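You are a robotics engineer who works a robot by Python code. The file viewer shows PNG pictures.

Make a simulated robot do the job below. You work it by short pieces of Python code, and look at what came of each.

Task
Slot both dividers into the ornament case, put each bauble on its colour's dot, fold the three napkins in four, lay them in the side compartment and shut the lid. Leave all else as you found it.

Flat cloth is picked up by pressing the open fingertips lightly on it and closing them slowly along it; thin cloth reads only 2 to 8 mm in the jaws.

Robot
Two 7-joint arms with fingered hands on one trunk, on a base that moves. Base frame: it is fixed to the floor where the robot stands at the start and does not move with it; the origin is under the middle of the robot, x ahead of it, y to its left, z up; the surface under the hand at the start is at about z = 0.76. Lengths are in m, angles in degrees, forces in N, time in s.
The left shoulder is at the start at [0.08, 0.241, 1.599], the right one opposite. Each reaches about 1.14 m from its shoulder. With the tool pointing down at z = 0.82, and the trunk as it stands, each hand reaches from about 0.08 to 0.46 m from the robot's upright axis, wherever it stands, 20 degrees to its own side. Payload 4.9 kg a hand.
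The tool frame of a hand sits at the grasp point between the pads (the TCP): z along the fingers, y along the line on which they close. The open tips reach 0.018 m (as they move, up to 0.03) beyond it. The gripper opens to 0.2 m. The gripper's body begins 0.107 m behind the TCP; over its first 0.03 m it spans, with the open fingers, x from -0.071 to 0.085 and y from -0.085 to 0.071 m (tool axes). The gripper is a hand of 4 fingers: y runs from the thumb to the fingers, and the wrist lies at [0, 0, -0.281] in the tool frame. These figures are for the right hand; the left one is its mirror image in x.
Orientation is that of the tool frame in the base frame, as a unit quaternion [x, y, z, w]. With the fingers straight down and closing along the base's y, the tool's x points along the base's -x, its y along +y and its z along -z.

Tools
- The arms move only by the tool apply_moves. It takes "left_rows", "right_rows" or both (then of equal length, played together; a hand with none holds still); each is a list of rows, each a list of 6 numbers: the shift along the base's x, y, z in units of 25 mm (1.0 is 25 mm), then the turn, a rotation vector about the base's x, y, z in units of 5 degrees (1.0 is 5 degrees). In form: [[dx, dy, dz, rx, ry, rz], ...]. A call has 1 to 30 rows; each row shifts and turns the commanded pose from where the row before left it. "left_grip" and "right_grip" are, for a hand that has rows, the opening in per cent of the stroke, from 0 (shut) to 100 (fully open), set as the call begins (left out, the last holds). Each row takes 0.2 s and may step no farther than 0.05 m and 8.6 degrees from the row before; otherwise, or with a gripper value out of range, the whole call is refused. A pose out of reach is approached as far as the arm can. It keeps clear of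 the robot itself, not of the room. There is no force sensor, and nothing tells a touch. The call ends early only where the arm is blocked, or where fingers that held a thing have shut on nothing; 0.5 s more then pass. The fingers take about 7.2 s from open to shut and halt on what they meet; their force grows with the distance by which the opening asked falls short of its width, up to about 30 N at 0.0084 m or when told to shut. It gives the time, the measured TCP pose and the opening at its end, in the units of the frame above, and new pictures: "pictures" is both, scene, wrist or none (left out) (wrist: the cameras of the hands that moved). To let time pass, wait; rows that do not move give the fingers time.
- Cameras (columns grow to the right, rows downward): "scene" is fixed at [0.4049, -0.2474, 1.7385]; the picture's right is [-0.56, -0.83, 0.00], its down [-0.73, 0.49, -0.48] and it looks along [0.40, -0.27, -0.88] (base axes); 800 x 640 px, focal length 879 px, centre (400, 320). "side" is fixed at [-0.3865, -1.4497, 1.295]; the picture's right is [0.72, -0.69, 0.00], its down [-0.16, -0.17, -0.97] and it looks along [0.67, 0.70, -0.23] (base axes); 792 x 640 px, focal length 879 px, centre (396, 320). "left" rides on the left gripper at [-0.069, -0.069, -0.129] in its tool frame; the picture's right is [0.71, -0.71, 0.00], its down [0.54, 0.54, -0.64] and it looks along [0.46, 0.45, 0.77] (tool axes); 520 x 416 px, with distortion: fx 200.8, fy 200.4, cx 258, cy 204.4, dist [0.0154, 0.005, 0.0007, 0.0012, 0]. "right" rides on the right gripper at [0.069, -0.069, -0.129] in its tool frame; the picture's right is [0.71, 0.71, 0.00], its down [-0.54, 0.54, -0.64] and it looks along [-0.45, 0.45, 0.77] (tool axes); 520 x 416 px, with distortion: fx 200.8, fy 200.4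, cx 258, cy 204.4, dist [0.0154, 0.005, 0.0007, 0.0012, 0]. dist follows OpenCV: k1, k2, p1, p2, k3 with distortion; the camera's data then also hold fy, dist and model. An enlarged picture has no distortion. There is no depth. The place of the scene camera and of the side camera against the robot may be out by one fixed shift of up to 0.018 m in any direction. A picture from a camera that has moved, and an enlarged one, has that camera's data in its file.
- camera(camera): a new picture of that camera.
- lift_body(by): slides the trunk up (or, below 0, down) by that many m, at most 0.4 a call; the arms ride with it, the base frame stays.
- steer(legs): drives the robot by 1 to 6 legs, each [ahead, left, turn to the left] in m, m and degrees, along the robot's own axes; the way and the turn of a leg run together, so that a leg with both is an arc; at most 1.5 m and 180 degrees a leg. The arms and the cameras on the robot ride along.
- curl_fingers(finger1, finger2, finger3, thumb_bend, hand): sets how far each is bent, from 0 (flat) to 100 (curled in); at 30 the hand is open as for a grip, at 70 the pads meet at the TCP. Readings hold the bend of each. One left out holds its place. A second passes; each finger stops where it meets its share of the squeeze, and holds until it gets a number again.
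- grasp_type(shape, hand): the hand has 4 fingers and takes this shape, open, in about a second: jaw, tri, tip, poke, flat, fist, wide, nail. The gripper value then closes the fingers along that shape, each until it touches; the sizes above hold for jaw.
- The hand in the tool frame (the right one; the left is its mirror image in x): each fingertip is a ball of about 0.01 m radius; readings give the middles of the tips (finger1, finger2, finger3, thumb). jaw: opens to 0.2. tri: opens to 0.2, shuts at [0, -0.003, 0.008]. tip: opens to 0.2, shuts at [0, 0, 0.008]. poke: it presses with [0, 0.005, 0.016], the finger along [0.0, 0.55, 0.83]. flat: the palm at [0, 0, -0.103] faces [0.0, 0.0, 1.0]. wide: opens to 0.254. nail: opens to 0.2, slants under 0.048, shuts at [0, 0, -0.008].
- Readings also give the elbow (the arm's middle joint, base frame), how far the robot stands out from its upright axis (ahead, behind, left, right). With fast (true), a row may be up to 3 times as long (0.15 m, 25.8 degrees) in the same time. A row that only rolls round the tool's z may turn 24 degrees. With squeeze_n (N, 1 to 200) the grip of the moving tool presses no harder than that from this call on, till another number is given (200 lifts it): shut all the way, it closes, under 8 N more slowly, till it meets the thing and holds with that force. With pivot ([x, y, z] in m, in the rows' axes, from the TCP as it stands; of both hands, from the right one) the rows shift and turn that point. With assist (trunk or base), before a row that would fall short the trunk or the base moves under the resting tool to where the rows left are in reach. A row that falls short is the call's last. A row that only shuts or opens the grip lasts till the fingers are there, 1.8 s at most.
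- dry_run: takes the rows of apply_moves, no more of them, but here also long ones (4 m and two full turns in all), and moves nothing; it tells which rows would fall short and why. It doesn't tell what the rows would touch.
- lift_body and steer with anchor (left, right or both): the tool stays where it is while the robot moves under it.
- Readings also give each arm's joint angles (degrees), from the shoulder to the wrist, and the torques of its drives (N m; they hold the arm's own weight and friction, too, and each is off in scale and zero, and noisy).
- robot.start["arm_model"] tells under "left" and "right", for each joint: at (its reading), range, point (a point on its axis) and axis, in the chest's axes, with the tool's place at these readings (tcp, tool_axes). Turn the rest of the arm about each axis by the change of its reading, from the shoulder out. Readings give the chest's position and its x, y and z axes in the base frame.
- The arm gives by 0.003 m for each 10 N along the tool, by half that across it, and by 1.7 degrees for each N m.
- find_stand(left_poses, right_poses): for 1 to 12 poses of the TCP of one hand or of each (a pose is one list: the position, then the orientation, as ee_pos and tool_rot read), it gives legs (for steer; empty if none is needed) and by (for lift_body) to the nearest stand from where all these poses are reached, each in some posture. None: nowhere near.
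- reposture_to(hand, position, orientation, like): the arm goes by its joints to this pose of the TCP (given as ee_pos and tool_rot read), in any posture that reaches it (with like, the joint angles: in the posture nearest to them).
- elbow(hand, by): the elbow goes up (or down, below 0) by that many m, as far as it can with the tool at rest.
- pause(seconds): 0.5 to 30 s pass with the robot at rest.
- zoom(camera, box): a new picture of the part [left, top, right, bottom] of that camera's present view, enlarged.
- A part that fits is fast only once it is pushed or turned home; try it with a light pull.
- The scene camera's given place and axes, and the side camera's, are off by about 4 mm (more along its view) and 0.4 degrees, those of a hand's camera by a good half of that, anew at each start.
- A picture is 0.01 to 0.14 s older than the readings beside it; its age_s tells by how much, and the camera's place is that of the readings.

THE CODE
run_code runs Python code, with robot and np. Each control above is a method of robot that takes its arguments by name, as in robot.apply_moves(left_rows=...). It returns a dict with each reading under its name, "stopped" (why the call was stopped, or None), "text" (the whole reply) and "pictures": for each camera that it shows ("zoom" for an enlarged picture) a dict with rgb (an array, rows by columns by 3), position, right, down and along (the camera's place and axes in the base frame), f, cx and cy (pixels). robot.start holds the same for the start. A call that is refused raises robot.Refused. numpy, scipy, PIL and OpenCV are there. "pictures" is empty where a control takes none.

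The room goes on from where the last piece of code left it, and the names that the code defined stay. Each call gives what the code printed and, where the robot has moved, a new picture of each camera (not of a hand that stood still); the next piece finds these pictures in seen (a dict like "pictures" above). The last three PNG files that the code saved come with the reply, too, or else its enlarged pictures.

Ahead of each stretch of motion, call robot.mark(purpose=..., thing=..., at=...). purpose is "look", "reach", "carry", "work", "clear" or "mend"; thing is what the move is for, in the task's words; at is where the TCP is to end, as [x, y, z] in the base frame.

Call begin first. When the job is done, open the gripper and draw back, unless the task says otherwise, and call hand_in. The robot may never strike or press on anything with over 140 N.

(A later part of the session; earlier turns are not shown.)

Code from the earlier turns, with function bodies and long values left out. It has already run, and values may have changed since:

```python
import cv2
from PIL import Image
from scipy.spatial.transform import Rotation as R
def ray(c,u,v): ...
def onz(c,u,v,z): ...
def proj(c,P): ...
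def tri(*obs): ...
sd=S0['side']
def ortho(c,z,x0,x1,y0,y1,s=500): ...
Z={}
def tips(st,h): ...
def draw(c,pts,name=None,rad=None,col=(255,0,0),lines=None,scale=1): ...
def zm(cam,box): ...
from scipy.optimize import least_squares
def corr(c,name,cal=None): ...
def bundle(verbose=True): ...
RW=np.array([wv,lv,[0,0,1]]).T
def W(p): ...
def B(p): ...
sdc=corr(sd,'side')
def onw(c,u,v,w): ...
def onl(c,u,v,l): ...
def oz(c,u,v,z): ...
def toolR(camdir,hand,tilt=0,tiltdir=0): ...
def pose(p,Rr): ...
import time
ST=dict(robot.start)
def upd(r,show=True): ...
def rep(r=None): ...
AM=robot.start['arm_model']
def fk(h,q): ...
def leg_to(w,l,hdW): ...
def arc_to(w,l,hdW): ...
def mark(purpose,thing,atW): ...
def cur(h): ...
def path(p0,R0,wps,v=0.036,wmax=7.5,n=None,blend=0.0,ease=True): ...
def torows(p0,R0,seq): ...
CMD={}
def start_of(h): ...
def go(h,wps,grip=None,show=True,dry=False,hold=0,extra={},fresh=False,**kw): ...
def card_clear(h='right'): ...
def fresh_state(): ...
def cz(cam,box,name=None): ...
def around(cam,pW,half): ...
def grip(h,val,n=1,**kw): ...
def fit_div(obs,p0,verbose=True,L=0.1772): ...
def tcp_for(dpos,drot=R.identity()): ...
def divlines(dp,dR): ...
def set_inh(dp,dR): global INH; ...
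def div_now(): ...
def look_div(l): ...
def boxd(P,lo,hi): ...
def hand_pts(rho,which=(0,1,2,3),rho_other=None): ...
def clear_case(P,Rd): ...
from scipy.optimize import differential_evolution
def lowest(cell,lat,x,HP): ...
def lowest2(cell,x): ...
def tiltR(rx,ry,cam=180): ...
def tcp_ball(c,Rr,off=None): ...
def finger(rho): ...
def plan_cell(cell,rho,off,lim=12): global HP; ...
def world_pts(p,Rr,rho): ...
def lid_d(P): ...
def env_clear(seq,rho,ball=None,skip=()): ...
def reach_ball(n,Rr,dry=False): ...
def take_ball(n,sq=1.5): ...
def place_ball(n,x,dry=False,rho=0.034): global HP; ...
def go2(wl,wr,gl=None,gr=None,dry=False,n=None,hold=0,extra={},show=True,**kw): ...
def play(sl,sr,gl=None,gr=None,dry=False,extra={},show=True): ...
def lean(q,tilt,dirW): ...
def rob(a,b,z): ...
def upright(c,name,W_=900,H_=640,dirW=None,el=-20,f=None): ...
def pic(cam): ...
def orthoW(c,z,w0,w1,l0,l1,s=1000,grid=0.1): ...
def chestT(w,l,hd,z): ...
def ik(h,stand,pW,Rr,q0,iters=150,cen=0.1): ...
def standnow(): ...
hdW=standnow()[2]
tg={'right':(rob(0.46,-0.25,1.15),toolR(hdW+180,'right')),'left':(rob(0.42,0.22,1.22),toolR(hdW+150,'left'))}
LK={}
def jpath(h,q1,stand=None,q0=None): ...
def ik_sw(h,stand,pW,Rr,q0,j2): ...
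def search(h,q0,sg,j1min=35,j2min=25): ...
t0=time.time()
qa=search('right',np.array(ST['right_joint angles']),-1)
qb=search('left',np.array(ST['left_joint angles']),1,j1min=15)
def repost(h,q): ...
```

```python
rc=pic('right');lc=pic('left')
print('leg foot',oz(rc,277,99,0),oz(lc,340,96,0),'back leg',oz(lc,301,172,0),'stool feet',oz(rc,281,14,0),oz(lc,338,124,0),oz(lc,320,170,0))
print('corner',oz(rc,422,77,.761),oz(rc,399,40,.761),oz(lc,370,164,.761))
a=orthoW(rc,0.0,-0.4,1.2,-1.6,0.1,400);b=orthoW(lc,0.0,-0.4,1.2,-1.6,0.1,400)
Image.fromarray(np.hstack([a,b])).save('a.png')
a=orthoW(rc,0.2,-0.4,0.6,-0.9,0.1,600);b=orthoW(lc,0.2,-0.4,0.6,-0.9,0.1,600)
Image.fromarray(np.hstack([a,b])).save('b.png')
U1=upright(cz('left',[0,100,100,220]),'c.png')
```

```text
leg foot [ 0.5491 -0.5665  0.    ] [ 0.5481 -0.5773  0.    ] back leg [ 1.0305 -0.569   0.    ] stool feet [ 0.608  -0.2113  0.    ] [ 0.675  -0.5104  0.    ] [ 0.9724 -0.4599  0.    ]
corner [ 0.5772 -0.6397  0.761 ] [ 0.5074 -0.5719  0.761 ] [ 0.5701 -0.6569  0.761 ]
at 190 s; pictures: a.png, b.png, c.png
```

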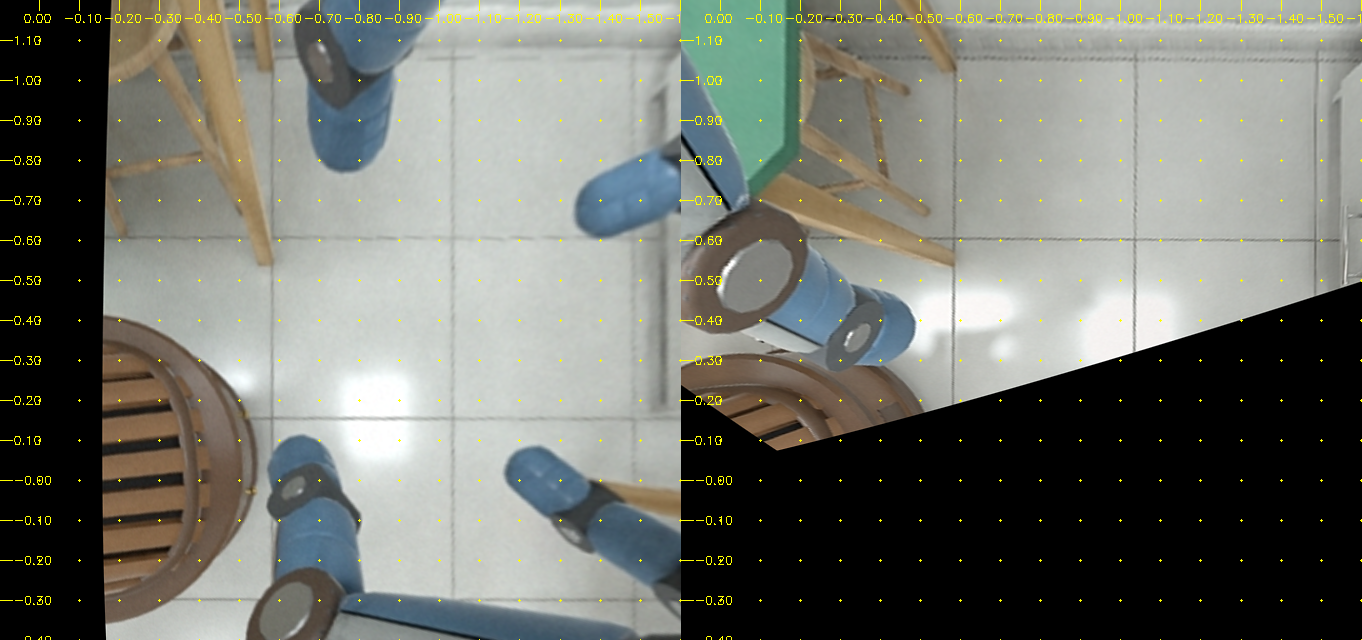

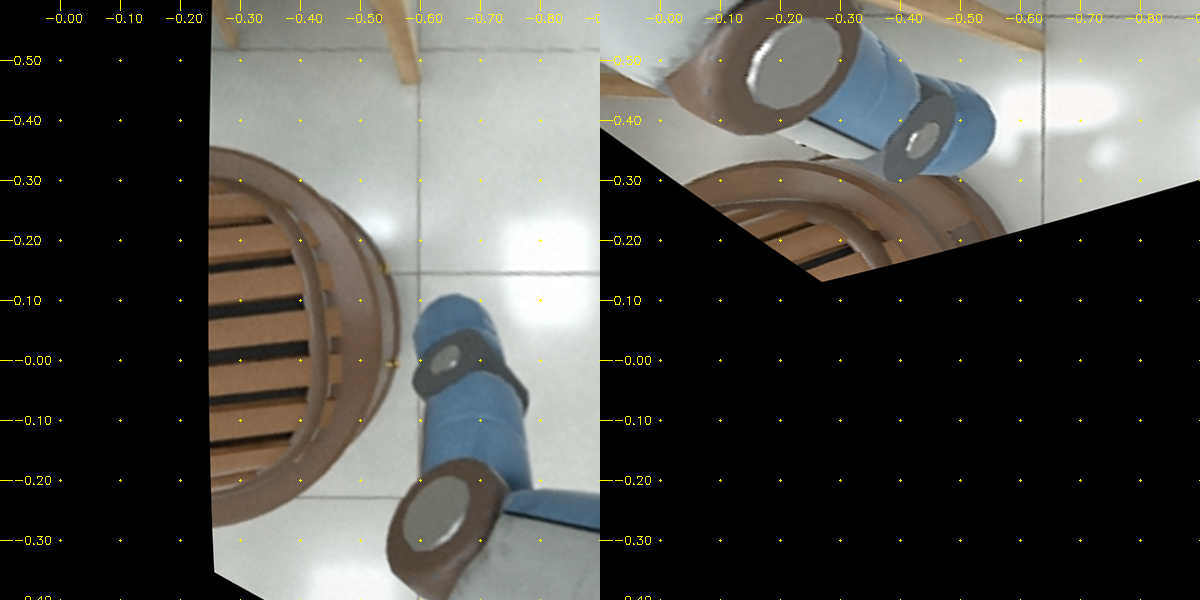

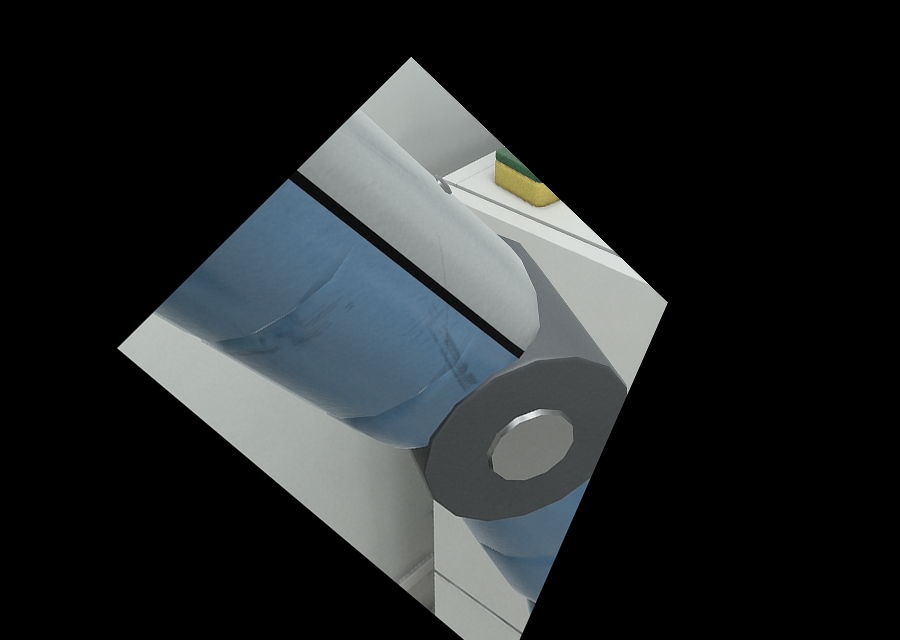

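```python
hdW=standnow()[2]
wl=[(rob(0.48,0.14,1.05),toolR(hdW+160,'left'))];wr=[(rob(0.48,-0.28,0.965),toolR(hdW+170,'right'))]
r=go2(wl,wr,dry=True,v=0.04)
def legs_through(pts,start=None):
    cur_=np.array(start or standnow()[:3],float);legs=[];traj=[]
    for p in pts:
        d=np.array(p[:2])-cur_[:2];a=np.radians(cur_[2]);ab=np.array([d@[np.cos(a),np.sin(a)],d@[-np.sin(a),np.cos(a)]]);t=p[2]-cur_[2];th=np.radians(t) or 1e-6
        Vm=lambda th:np.array([[np.sin(th),-(1-np.cos(th))],[1-np.cos(th),np.sin(th)]])/th
        v=np.linalg.solve(Vm(th),ab);legs.append([float(v[0]),float(v[1]),float(t)])
        for s in np.linspace(0.1,1,10):
            o=Vm(th*s)@v*s;traj.append([cur_[0]+o[0]*np.cos(a)-o[1]*np.sin(a),cur_[1]+o[0]*np.sin(a)+o[1]*np.cos(a),cur_[2]+t*s])
        cur_=np.array(p,float)
    return legs,np.array(traj)
def carried(traj,ab):
    a=np.radians(traj[:,2]);return np.c_[traj[:,0]+ab[0]*np.cos(a)-ab[1]*np.sin(a),traj[:,1]+ab[0]*np.sin(a)+ab[1]*np.cos(a)]
legs,tr=legs_through([(0.1,-0.72,-15),(0.33,-0.85,55)]);print(legs)
print('leg dist',np.linalg.norm(tr[:,:2]-[0.535,-0.58],axis=1).min())
print(np.c_[tr,carried(tr,(0.48,0.14)),carried(tr,(0.48,-0.28)),carried(tr,(0.2,0.5)),carried(tr,(0.2,-0.55))][::2].round(2))
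```

```text
18 every row is in reach
left fingertips at the last pose, as now bent (base frame): [[-0.407, -0.504, 1.042], [-0.553, -0.559, 1.042], [-0.499, -0.704, 1.042], [-0.353, -0.65, 1.042]]
right fingertips at the last pose, as now bent (base frame): [[-0.659, -0.304, 0.957], [-0.743, -0.354, 0.956], [-0.794, -0.27, 0.956], [-0.709, -0.219, 0.957]]
[[0.41251855148139455, -0.28029091045766574, 69.16267133774804], [0.1828269141775005, -0.21388049498008432, 70.0]]
leg dist 0.3390058996536786
[[  0.03  -0.3  -77.25   0.27  -0.74  -0.14  -0.83   0.56  -0.38  -0.46  -0.62]
 [  0.    -0.4  -63.41   0.34  -0.76  -0.03  -0.95   0.54  -0.35  -0.4   -0.82]
 [  0.    -0.49 -49.58   0.42  -0.77   0.1   -1.04   0.51  -0.32  -0.29  -1.  ]
 [  0.02  -0.59 -35.75   0.5   -0.76   0.25  -1.1    0.48  -0.3   -0.13  -1.15]
 [  0.07  -0.68 -21.92   0.57  -0.73   0.41  -1.12   0.44  -0.29   0.05  -1.27]
 [  0.11  -0.74  -8.     0.61  -0.67   0.55  -1.09   0.38  -0.28   0.24  -1.32]
 [  0.15  -0.79   6.     0.61  -0.6    0.66  -1.02   0.3   -0.27   0.41  -1.31]
 [  0.19  -0.82  20.     0.6   -0.53   0.74  -0.92   0.21  -0.28   0.57  -1.27]
 [  0.25  -0.84  34.     0.57  -0.46   0.8   -0.81   0.13  -0.32   0.72  -1.19]
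 [  0.3   -0.85  48.     0.52  -0.4    0.83  -0.68   0.06  -0.37   0.84  -1.07]]
at 190 s; pictures: scene, side
```

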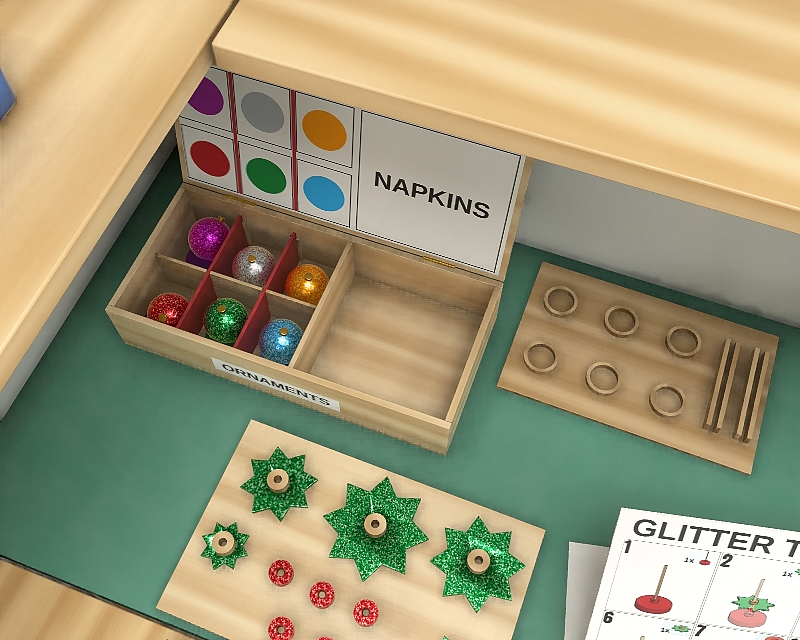

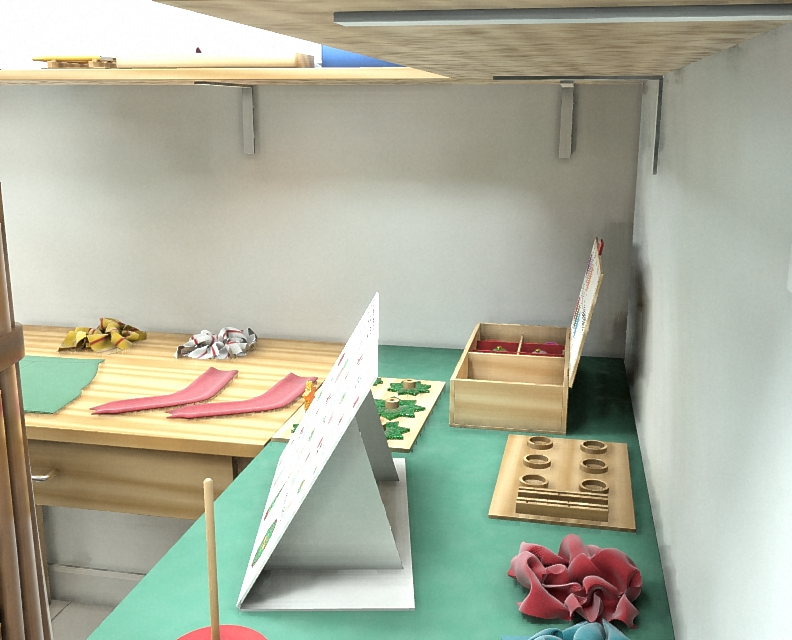

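```python
mark('reach','napkin',[0.835,-0.617,0.965])
go2(wl,wr,v=0.04,gl=45,gr=45)
r=upd(robot.lift_body(by=-0.1,anchor='both'));CMD.clear()
legs,tr=legs_through([(0.1,-0.72,-15),(0.325,-0.85,55)])
r=upd(robot.steer(legs=legs));CMD.clear()
```

```text
ok t 194.3 chest 1.5943
  left tcp [ 0.2358 -0.718   1.0502] err mm [-1.4 -1.   0.2] rot 0.6 grip 0.09 elbow [ 0.552 -0.458  1.26 ] q [61.1, 42.9, -104.0, 121.8, 43.2, -104.5, -4.8]
  right tcp [-0.1813 -0.7594  0.9649] err mm [-0.7  0.4 -0.1] rot 0.3 grip 0.0897 elbow [-0.453 -0.444  1.246] q [84.8, 41.0, -113.5, 115.1, 37.2, -94.9, 3.6]
t 196.5 base W [ 0.049 -0.254] hd -84.2 chest z 1.4941
left tcp [ 0.2358 -0.7181  1.051 ] grip 0.09 elbow [ 0.552 -0.496  1.18 ] q [55.1, 45.6, -91.6, 129.2, 52.2, -115.4, 0.7]
right tcp [-0.1809 -0.7596  0.9649] grip 0.0897 elbow [-0.463 -0.466  1.16 ] q [81.5, 42.9, -104.0, 124.8, 43.6, -106.5, 7.2]
t 202.8 base W [ 0.328 -0.838] hd 55.1 chest z 1.4941
left tcp [ 0.4851 -0.3615  1.0505] grip 0.09 elbow [ 0.099 -0.324  1.18 ] q [55.2, 45.5, -91.7, 129.2, 52.2, -115.3, 0.7]
right tcp [ 0.8287 -0.6009  0.9645] grip 0.0897 elbow [ 0.853 -1.007  1.16 ] q [81.5, 42.9, -104.1, 124.8, 43.6, -106.5, 7.3]
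at 203 s; pictures: scene, right, left, side
```

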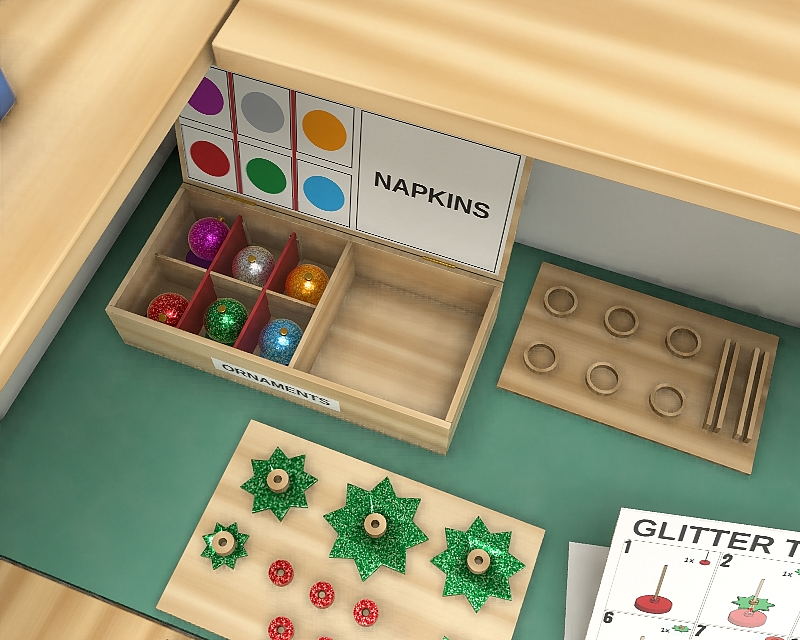

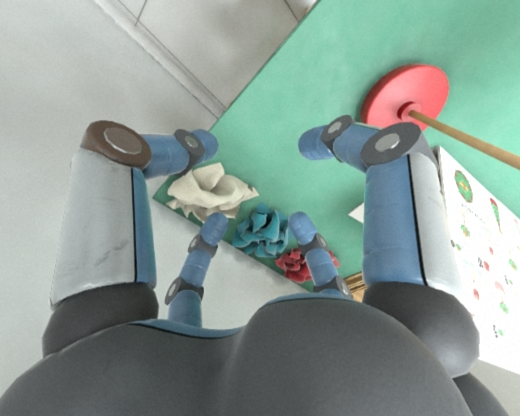

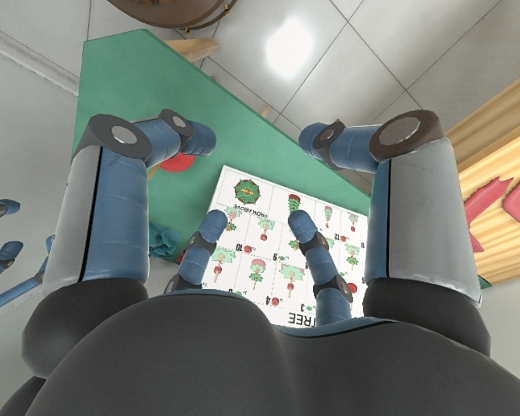

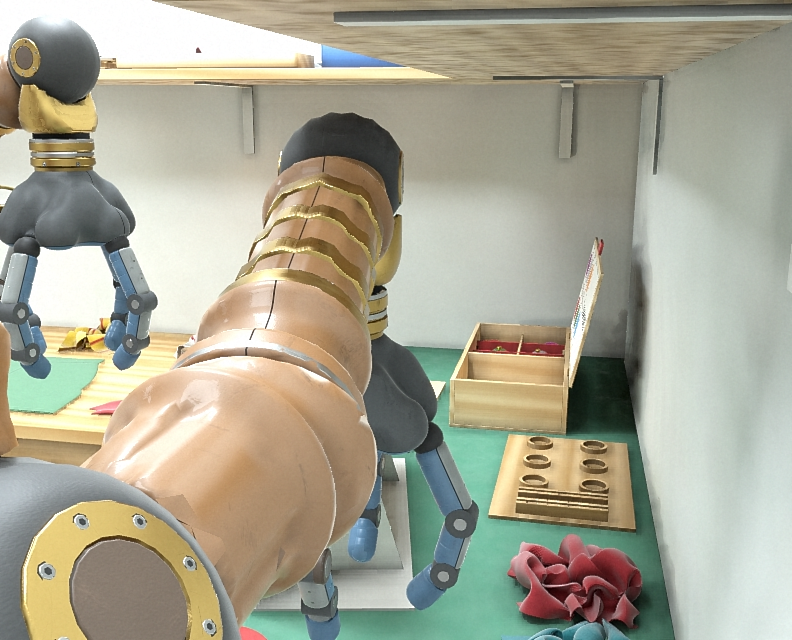

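```python
Z['c1']=cz('right',[160,150,270,238]);U1=upright(Z['c1'],'a.png',f=Z['c1']['f']*1.6)
Z['c2']=cz('right',[225,195,310,270]);U2=upright(Z['c2'],'b.png',f=Z['c2']['f']*1.6)
s=pic('side');draw(s,np.vstack([tips(ST,'left'),tips(ST,'right')]),'c.png',0.01);
```

```text
at 203 s; pictures: a.png, b.png, c.png
```

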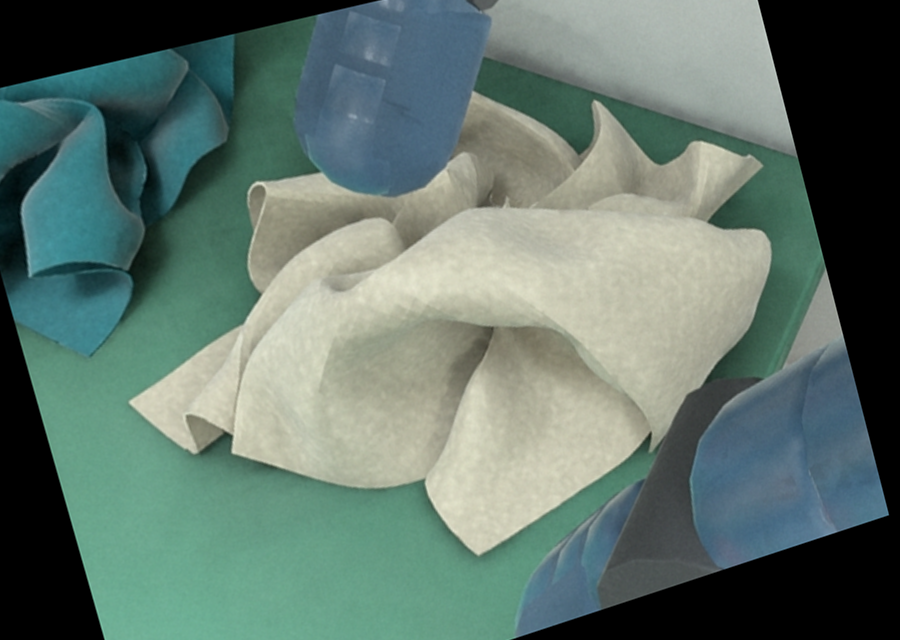

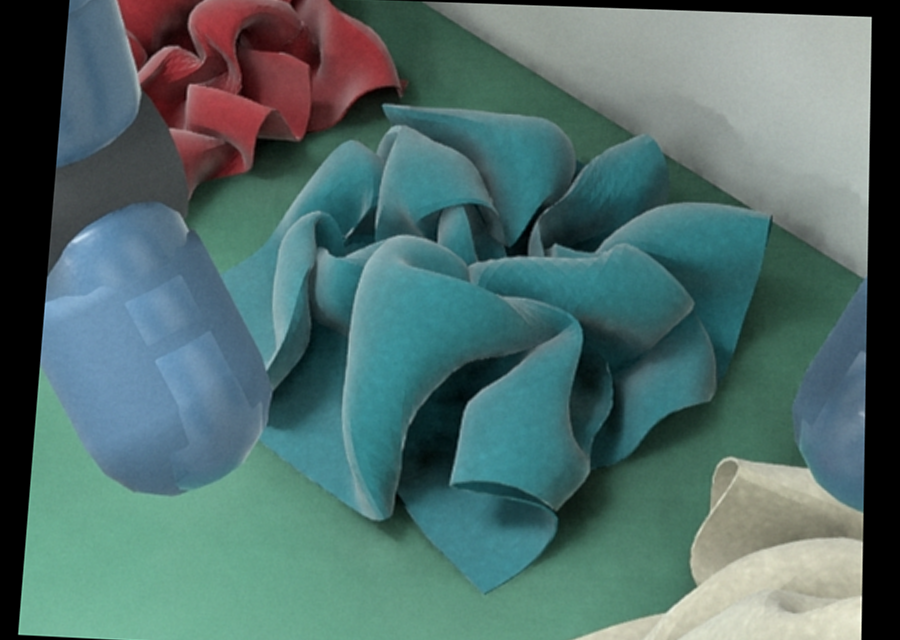

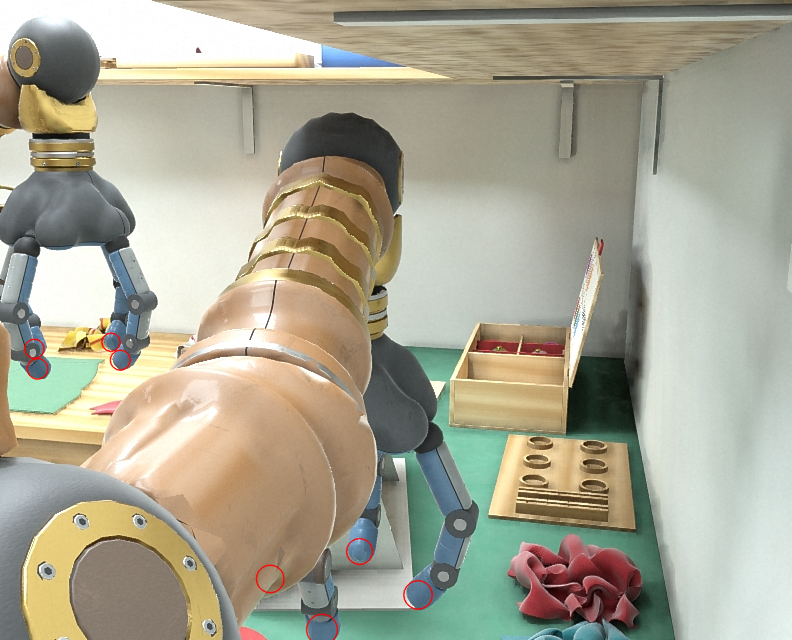

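```python
Z['p1']=cz('right',[350,50,520,186]);Z['p2']=cz('left',[60,10,260,180])
print('A',oz(U1,130,403,.763),'B',oz(U1,480,555,.763),'flap',oz(U1,653,450,.763),'blue corner',oz(U2,486,592,.763))
Image.fromarray(cv2.resize(Z['p1']['rgb'],None,fx=1.5,fy=1.5)).save('a.png');Image.fromarray(cv2.resize(Z['p2']['rgb'],None,fx=1.5,fy=1.5)).save('b.png')
Image.fromarray(cv2.resize(sd['rgb'][460:640,150:330],None,fx=4,fy=4,interpolation=cv2.INTER_CUBIC)).save('c.png')
```

```text
A [ 0.9338 -0.4919  0.763 ] B [ 0.9325 -0.5954  0.763 ] flap [ 0.9802 -0.6229  0.763 ] blue corner [ 0.9427 -0.4731  0.763 ]
at 203 s; pictures: a.png, b.png, c.png
```

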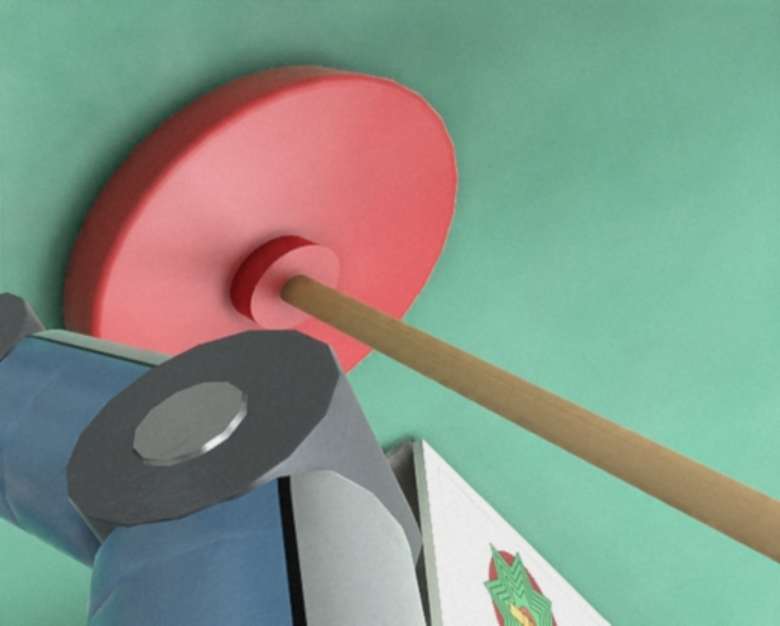

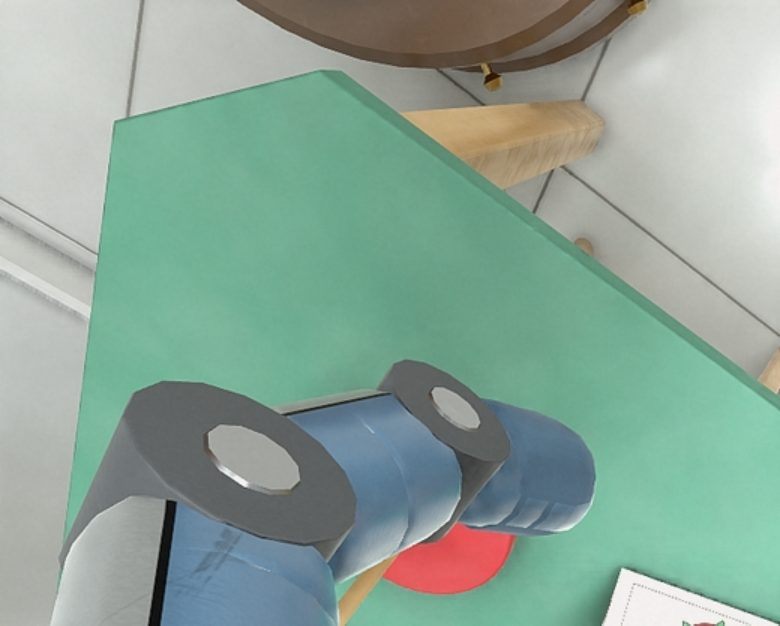

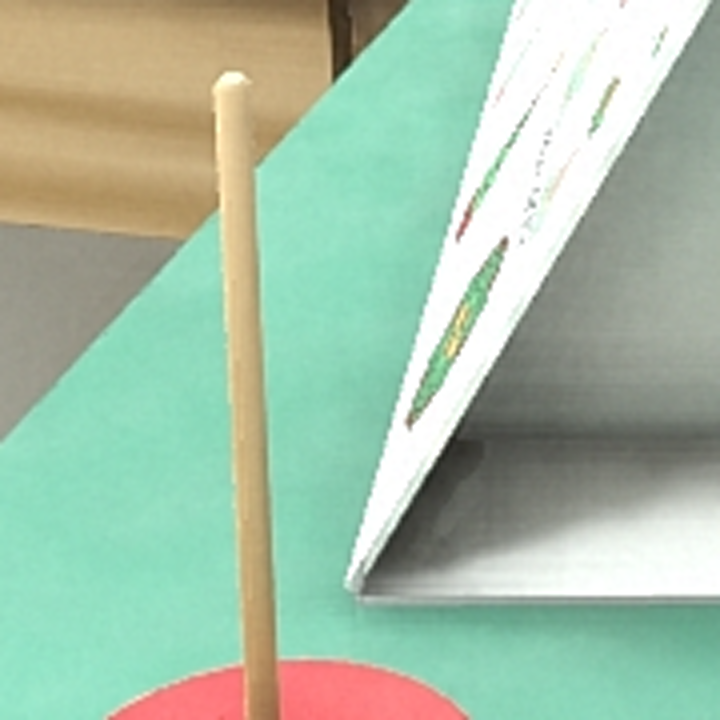

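```python
def vert_cross(o1,o2):
    (p1,d1),(p2,d2)=[tuple(W(x) for x in ray(*o)) for o in(o1,o2)]
    t=np.linalg.solve(np.c_[d1[:2],-d2[:2]],p2[:2]-p1[:2]);return p1+t[0]*d1,p2+t[1]*d2
top,bot=vert_cross((sdc,150+232/4-0.5,460+76/4-0.5),(Z['p1'],293/1.5,289/1.5));print(top,bot)
PEG=top.copy()
for p in[(456,180),(98,320),(330,72),(200,150)]: q=oz(Z['p1'],p[0]/1.5,p[1]/1.5,0.783);print(q,np.linalg.norm(q[:2]-top[:2]))
print('card corner',oz(Z['p1'],421/1.5,440/1.5,.764),oz(Z['p2'],622/1.5,569/1.5,.764),oz(sdc,239,607,.764))
print('table',[oz(Z['p2'],u/1.5,v/1.5,.761) for u,v in[(115,121),(323,71),(780,415),(62,560)]])
rc=pic('right');print('table end',oz(rc,316,3,.761),oz(rc,215,126,.761),oz(rc,153,197,.761))
lc=pic('left');print('card front edge',oz(lc,223,166,.764),oz(lc,368,216,.764),'table front',oz(lc,368,197,.761))
```

```text
[ 0.6136 -0.3422  0.9089] [ 0.6136 -0.3422  0.6224]
[ 0.618  -0.4517  0.783 ] 0.10958960719331055
[ 0.7114 -0.488   0.783 ] 0.17559192832691997
[ 0.6353 -0.5061  0.783 ] 0.16524053432904756
[ 0.6686 -0.5126  0.783 ] 0.17900370786483527
card corner [ 0.6429 -0.3516  0.764 ] [ 0.636  -0.3538  0.764 ] [ 0.6441 -0.3458  0.764 ]
table [array([ 0.5716, -0.6415,  0.761 ]), array([ 0.5022, -0.5711,  0.761 ]), array([ 0.5057, -0.3281,  0.761 ]), array([ 0.8314, -0.6411,  0.761 ])]
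table end [ 0.6917 -0.6433  0.761 ] [ 0.8872 -0.6409  0.761 ] [ 1.0959 -0.6422  0.761 ]
card front edge [ 0.6391 -0.3539  0.764 ] [0.5454 0.0553 0.764 ] table front [0.5043 0.0009 0.761 ]
at 203 s; pictures: none, as the robot has not moved
```

```python
PEG=np.array([0.664,-0.458,0.963])
RL=toolR(215,'left')
mark('reach','tree stand (to clear room for folding)',[PEG[0],PEG[1],0.94])
go('left',[([0.63,-0.44,1.02],RL),([PEG[0],PEG[1],0.995],None)],grip=22,v=0.035,blend=0.6)
Z['p2']=cz('left',[190,60,330,230]);draw(Z['p2'],[B(PEG),B([PEG[0],PEG[1],0.795])],'a.png',0.004,col=(0,255,255),scale=1.6)
z=pic('side');draw(z,[B(PEG)],'b.png',0.004,col=(0,255,255));
```

```text
ok t 205.5 left tcp [ 0.6638 -0.4583  0.9953] err mm [-0.2 -0.3  0.3] rot err [ 0.21 -0.09 -0.  ] grip 0.0447 elbow [ 0.288 -0.281  1.247] q [23.1, 56.9, -94.3, 110.0, 57.0, -97.3, 20.8] chest 1.4941
at 206 s; pictures: scene, left, side, a.png, b.png
```

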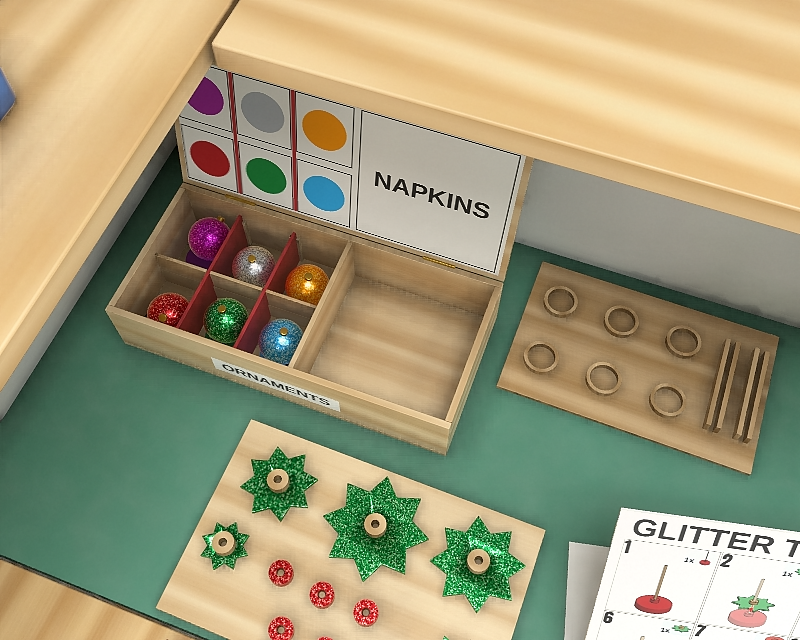

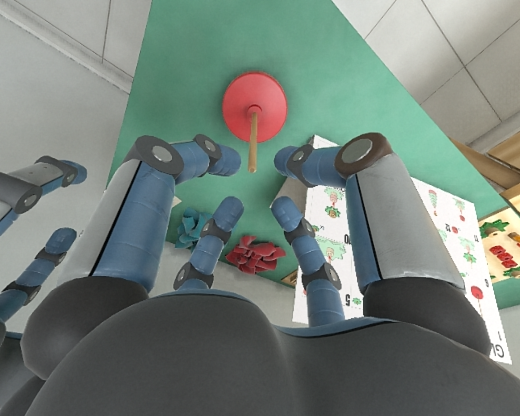

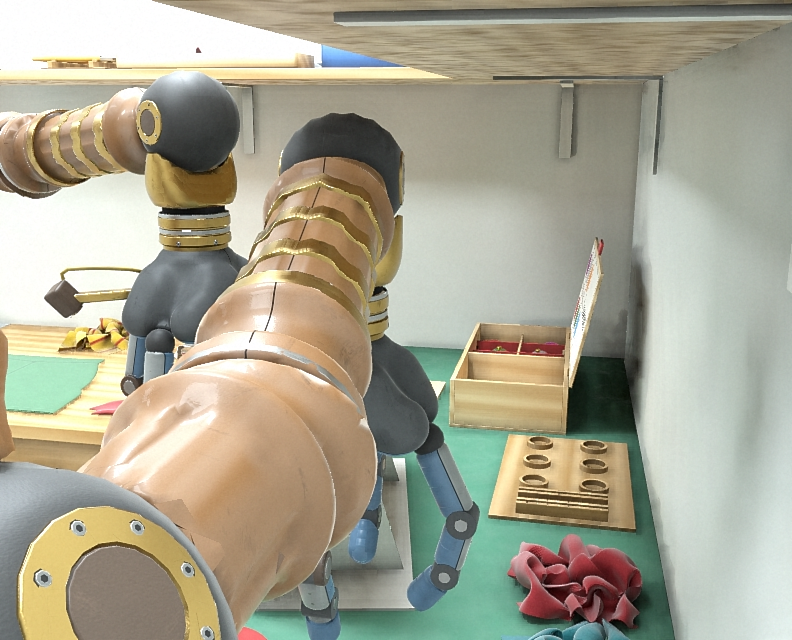

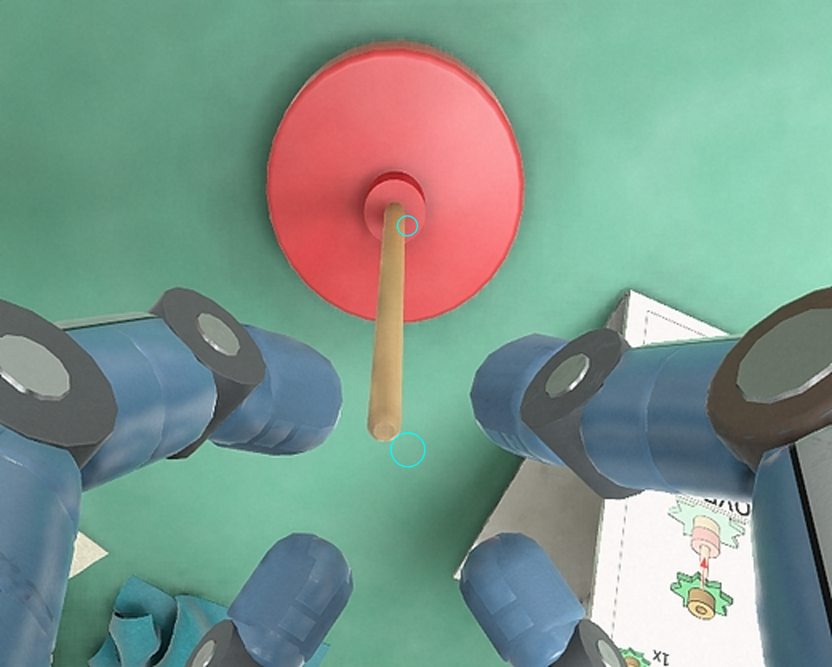

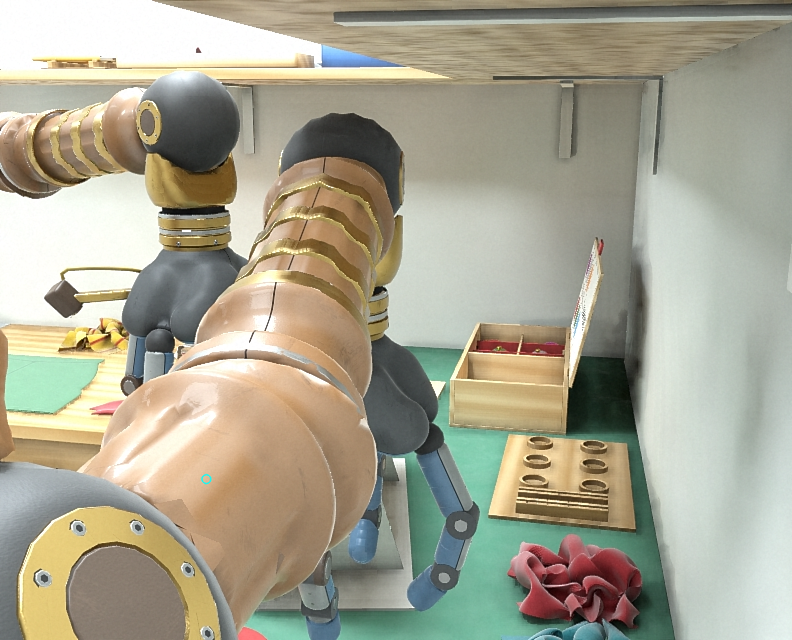

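```python
X,e=tri((Z['p2'],385/1.6,430/1.6),(sdc,150+232/4-0.5,460+78/4-0.5));X=W(X);print(X,e,oz(Z['p2'],394/1.6,207/1.6,0.795))
print('card corner',oz(Z['p2'],629/1.6,291/1.6,.764),'A',oz(Z['p2'],108/1.6,552/1.6,.763))
PEG=X.copy()
go('left',[([PEG[0],PEG[1],0.975],None),([PEG[0],PEG[1],0.94],None)],v=0.016,blend=0.5)
grip('left',0,squeeze_n=200)
mark('carry','tree stand (to clear room for folding)',[0.562,-0.275,0.94])
r=go('left',[([PEG[0],PEG[1],0.952],None)],v=0.006)
print(ST['left_fingertips'],ST['left_joint torques'])
Z['p2']=cz('left',[190,60,330,230]);draw(Z['p2'],[B([PEG[0],PEG[1],0.795]),B([PEG[0],PEG[1],0.807])],'a.png',0.004,col=(0,255,255),scale=1.6)
Z['p1']=cz('right',[350,50,520,186]);Image.fromarray(cv2.resize(Z['p1']['rgb'],None,fx=1.5,fy=1.5)).save('b.png')
```

```text
[ 0.6653 -0.4633  0.9631] [np.float64(0.0028788302809069667), np.float64(0.0028788302809068795)] [ 0.6612 -0.4661  0.795 ]
card corner [ 0.637  -0.3523  0.764 ] A [ 0.923  -0.4912  0.763 ]
ok t 206.9 left tcp [ 0.6649 -0.4631  0.9402] err mm [-0.3  0.2  0.2] rot err [ 0.21 -0.09 -0.  ] grip 0.0447 elbow [ 0.284 -0.294  1.228] q [23.2, 54.2, -98.3, 105.8, 53.1, -92.7, 19.2] chest 1.4944
None t 209.1 tcp [ 0.6645 -0.4629  0.9396] grip 0.0015 [69.0, 69.0, 70.0, 70.0] [[-0.0109, 0.0002, 0.0083], [0.0, 0.0124, 0.0073], [0.0099, 0.0, 0.0076], [-0.0001, -0.009, 0.0089]]
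ok t 210.3 left tcp [ 0.6646 -0.4635  0.9518] err mm [-0.6 -0.2 -0.2] rot err [ 0.21 -0.09 -0.  ] grip 0.0015 elbow [ 0.284 -0.292  1.231] q [23.2, 54.6, -97.5, 107.0, 53.7, -93.8, 19.7] chest 1.4943
[[-0.0109, 0.0002, 0.0083], [0.0, 0.0124, 0.0073], [0.0086, -0.0005, 0.008], [-0.0001, -0.009, 0.0089]] [-0.3, 24.13, 15.82, 7.08, -0.07, -0.12, -0.12]
at 210 s; pictures: scene, left, side, a.png, b.png
```

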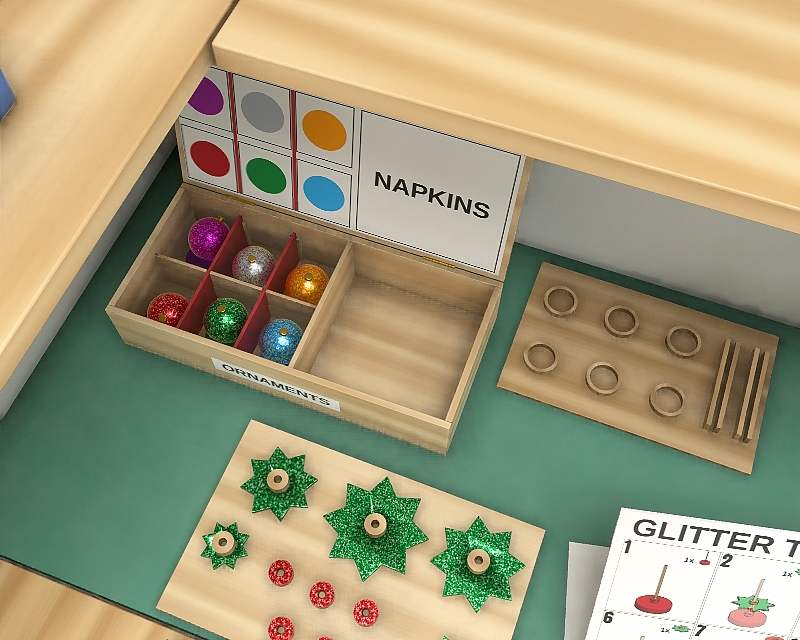

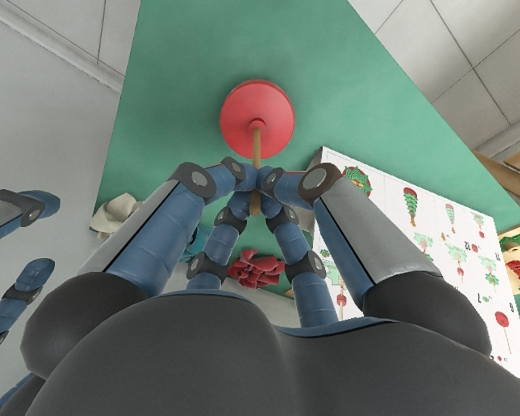

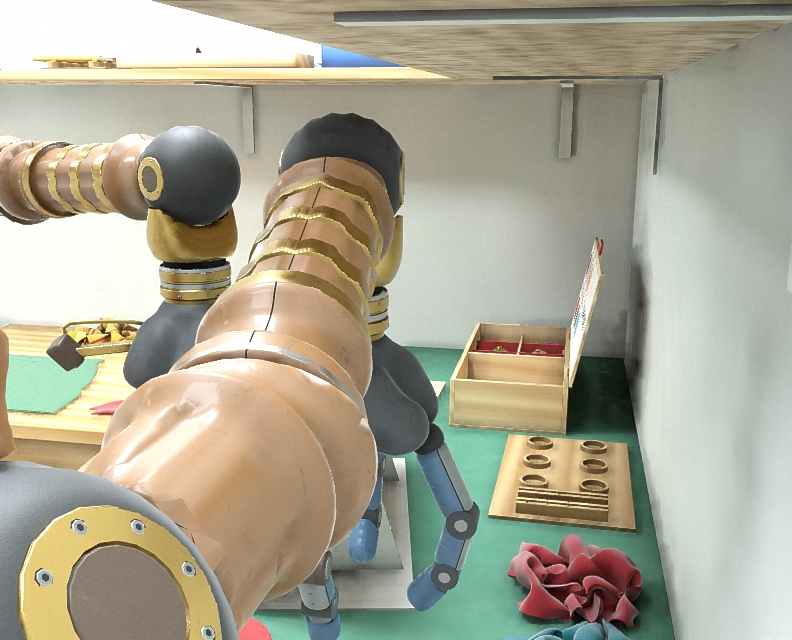

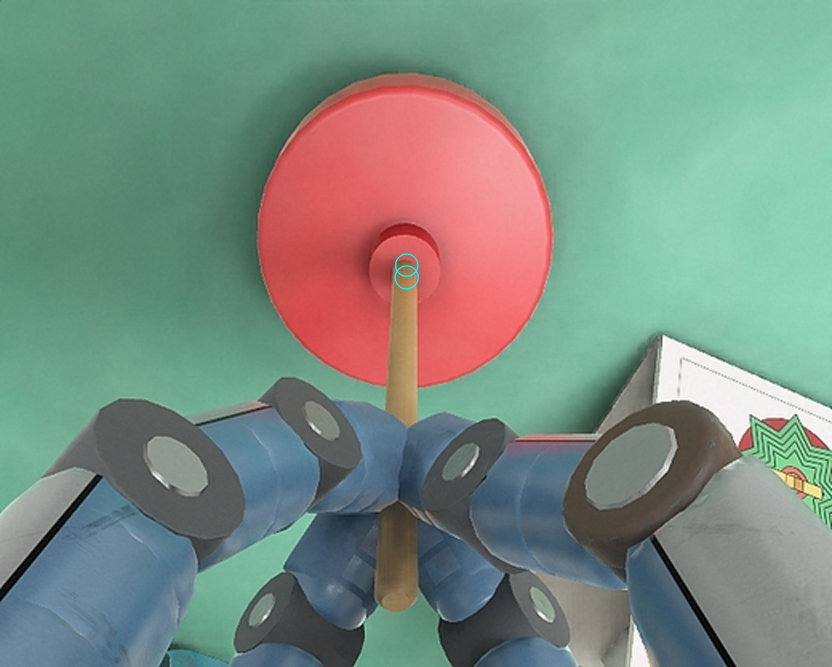

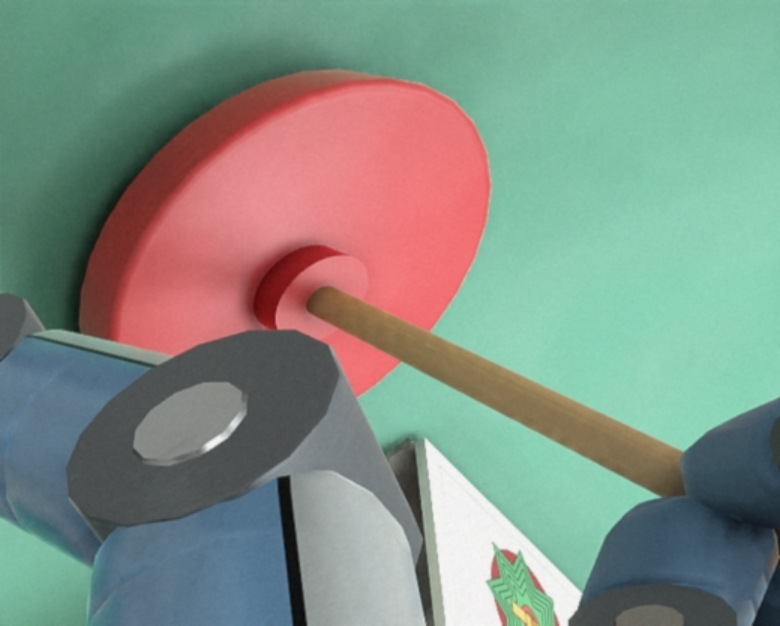

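```python
PARK=np.array([0.561,-0.275])
go('left',[([0.575,-0.42,0.954],None),([PARK[0],-0.33,0.954],None),([PARK[0],PARK[1],0.952],None)],v=0.025,blend=0.8)
print(ST['left_fingertips'])
Z['p2']=cz('left',[190,60,330,230]);draw(Z['p2'],[B([PARK[0],PARK[1],0.807])],'a.png',0.004,col=(0,255,255),scale=1.6);
```

```text
ok t 213.1 left tcp [ 0.5604 -0.2751  0.9521] err mm [-0.6 -0.1  0.1] rot err [ 0.11 -0.04 -0.  ] grip 0.0015 elbow [ 0.146 -0.247  1.274] q [44.6, 61.5, -101.7, 105.6, 59.2, -87.4, -0.7] chest 1.4948
[[-0.0109, 0.0002, 0.0083], [0.0, 0.0124, 0.0073], [0.0086, -0.0005, 0.008], [-0.0001, -0.009, 0.0089]]
at 213 s; pictures: scene, left, side, a.png
```

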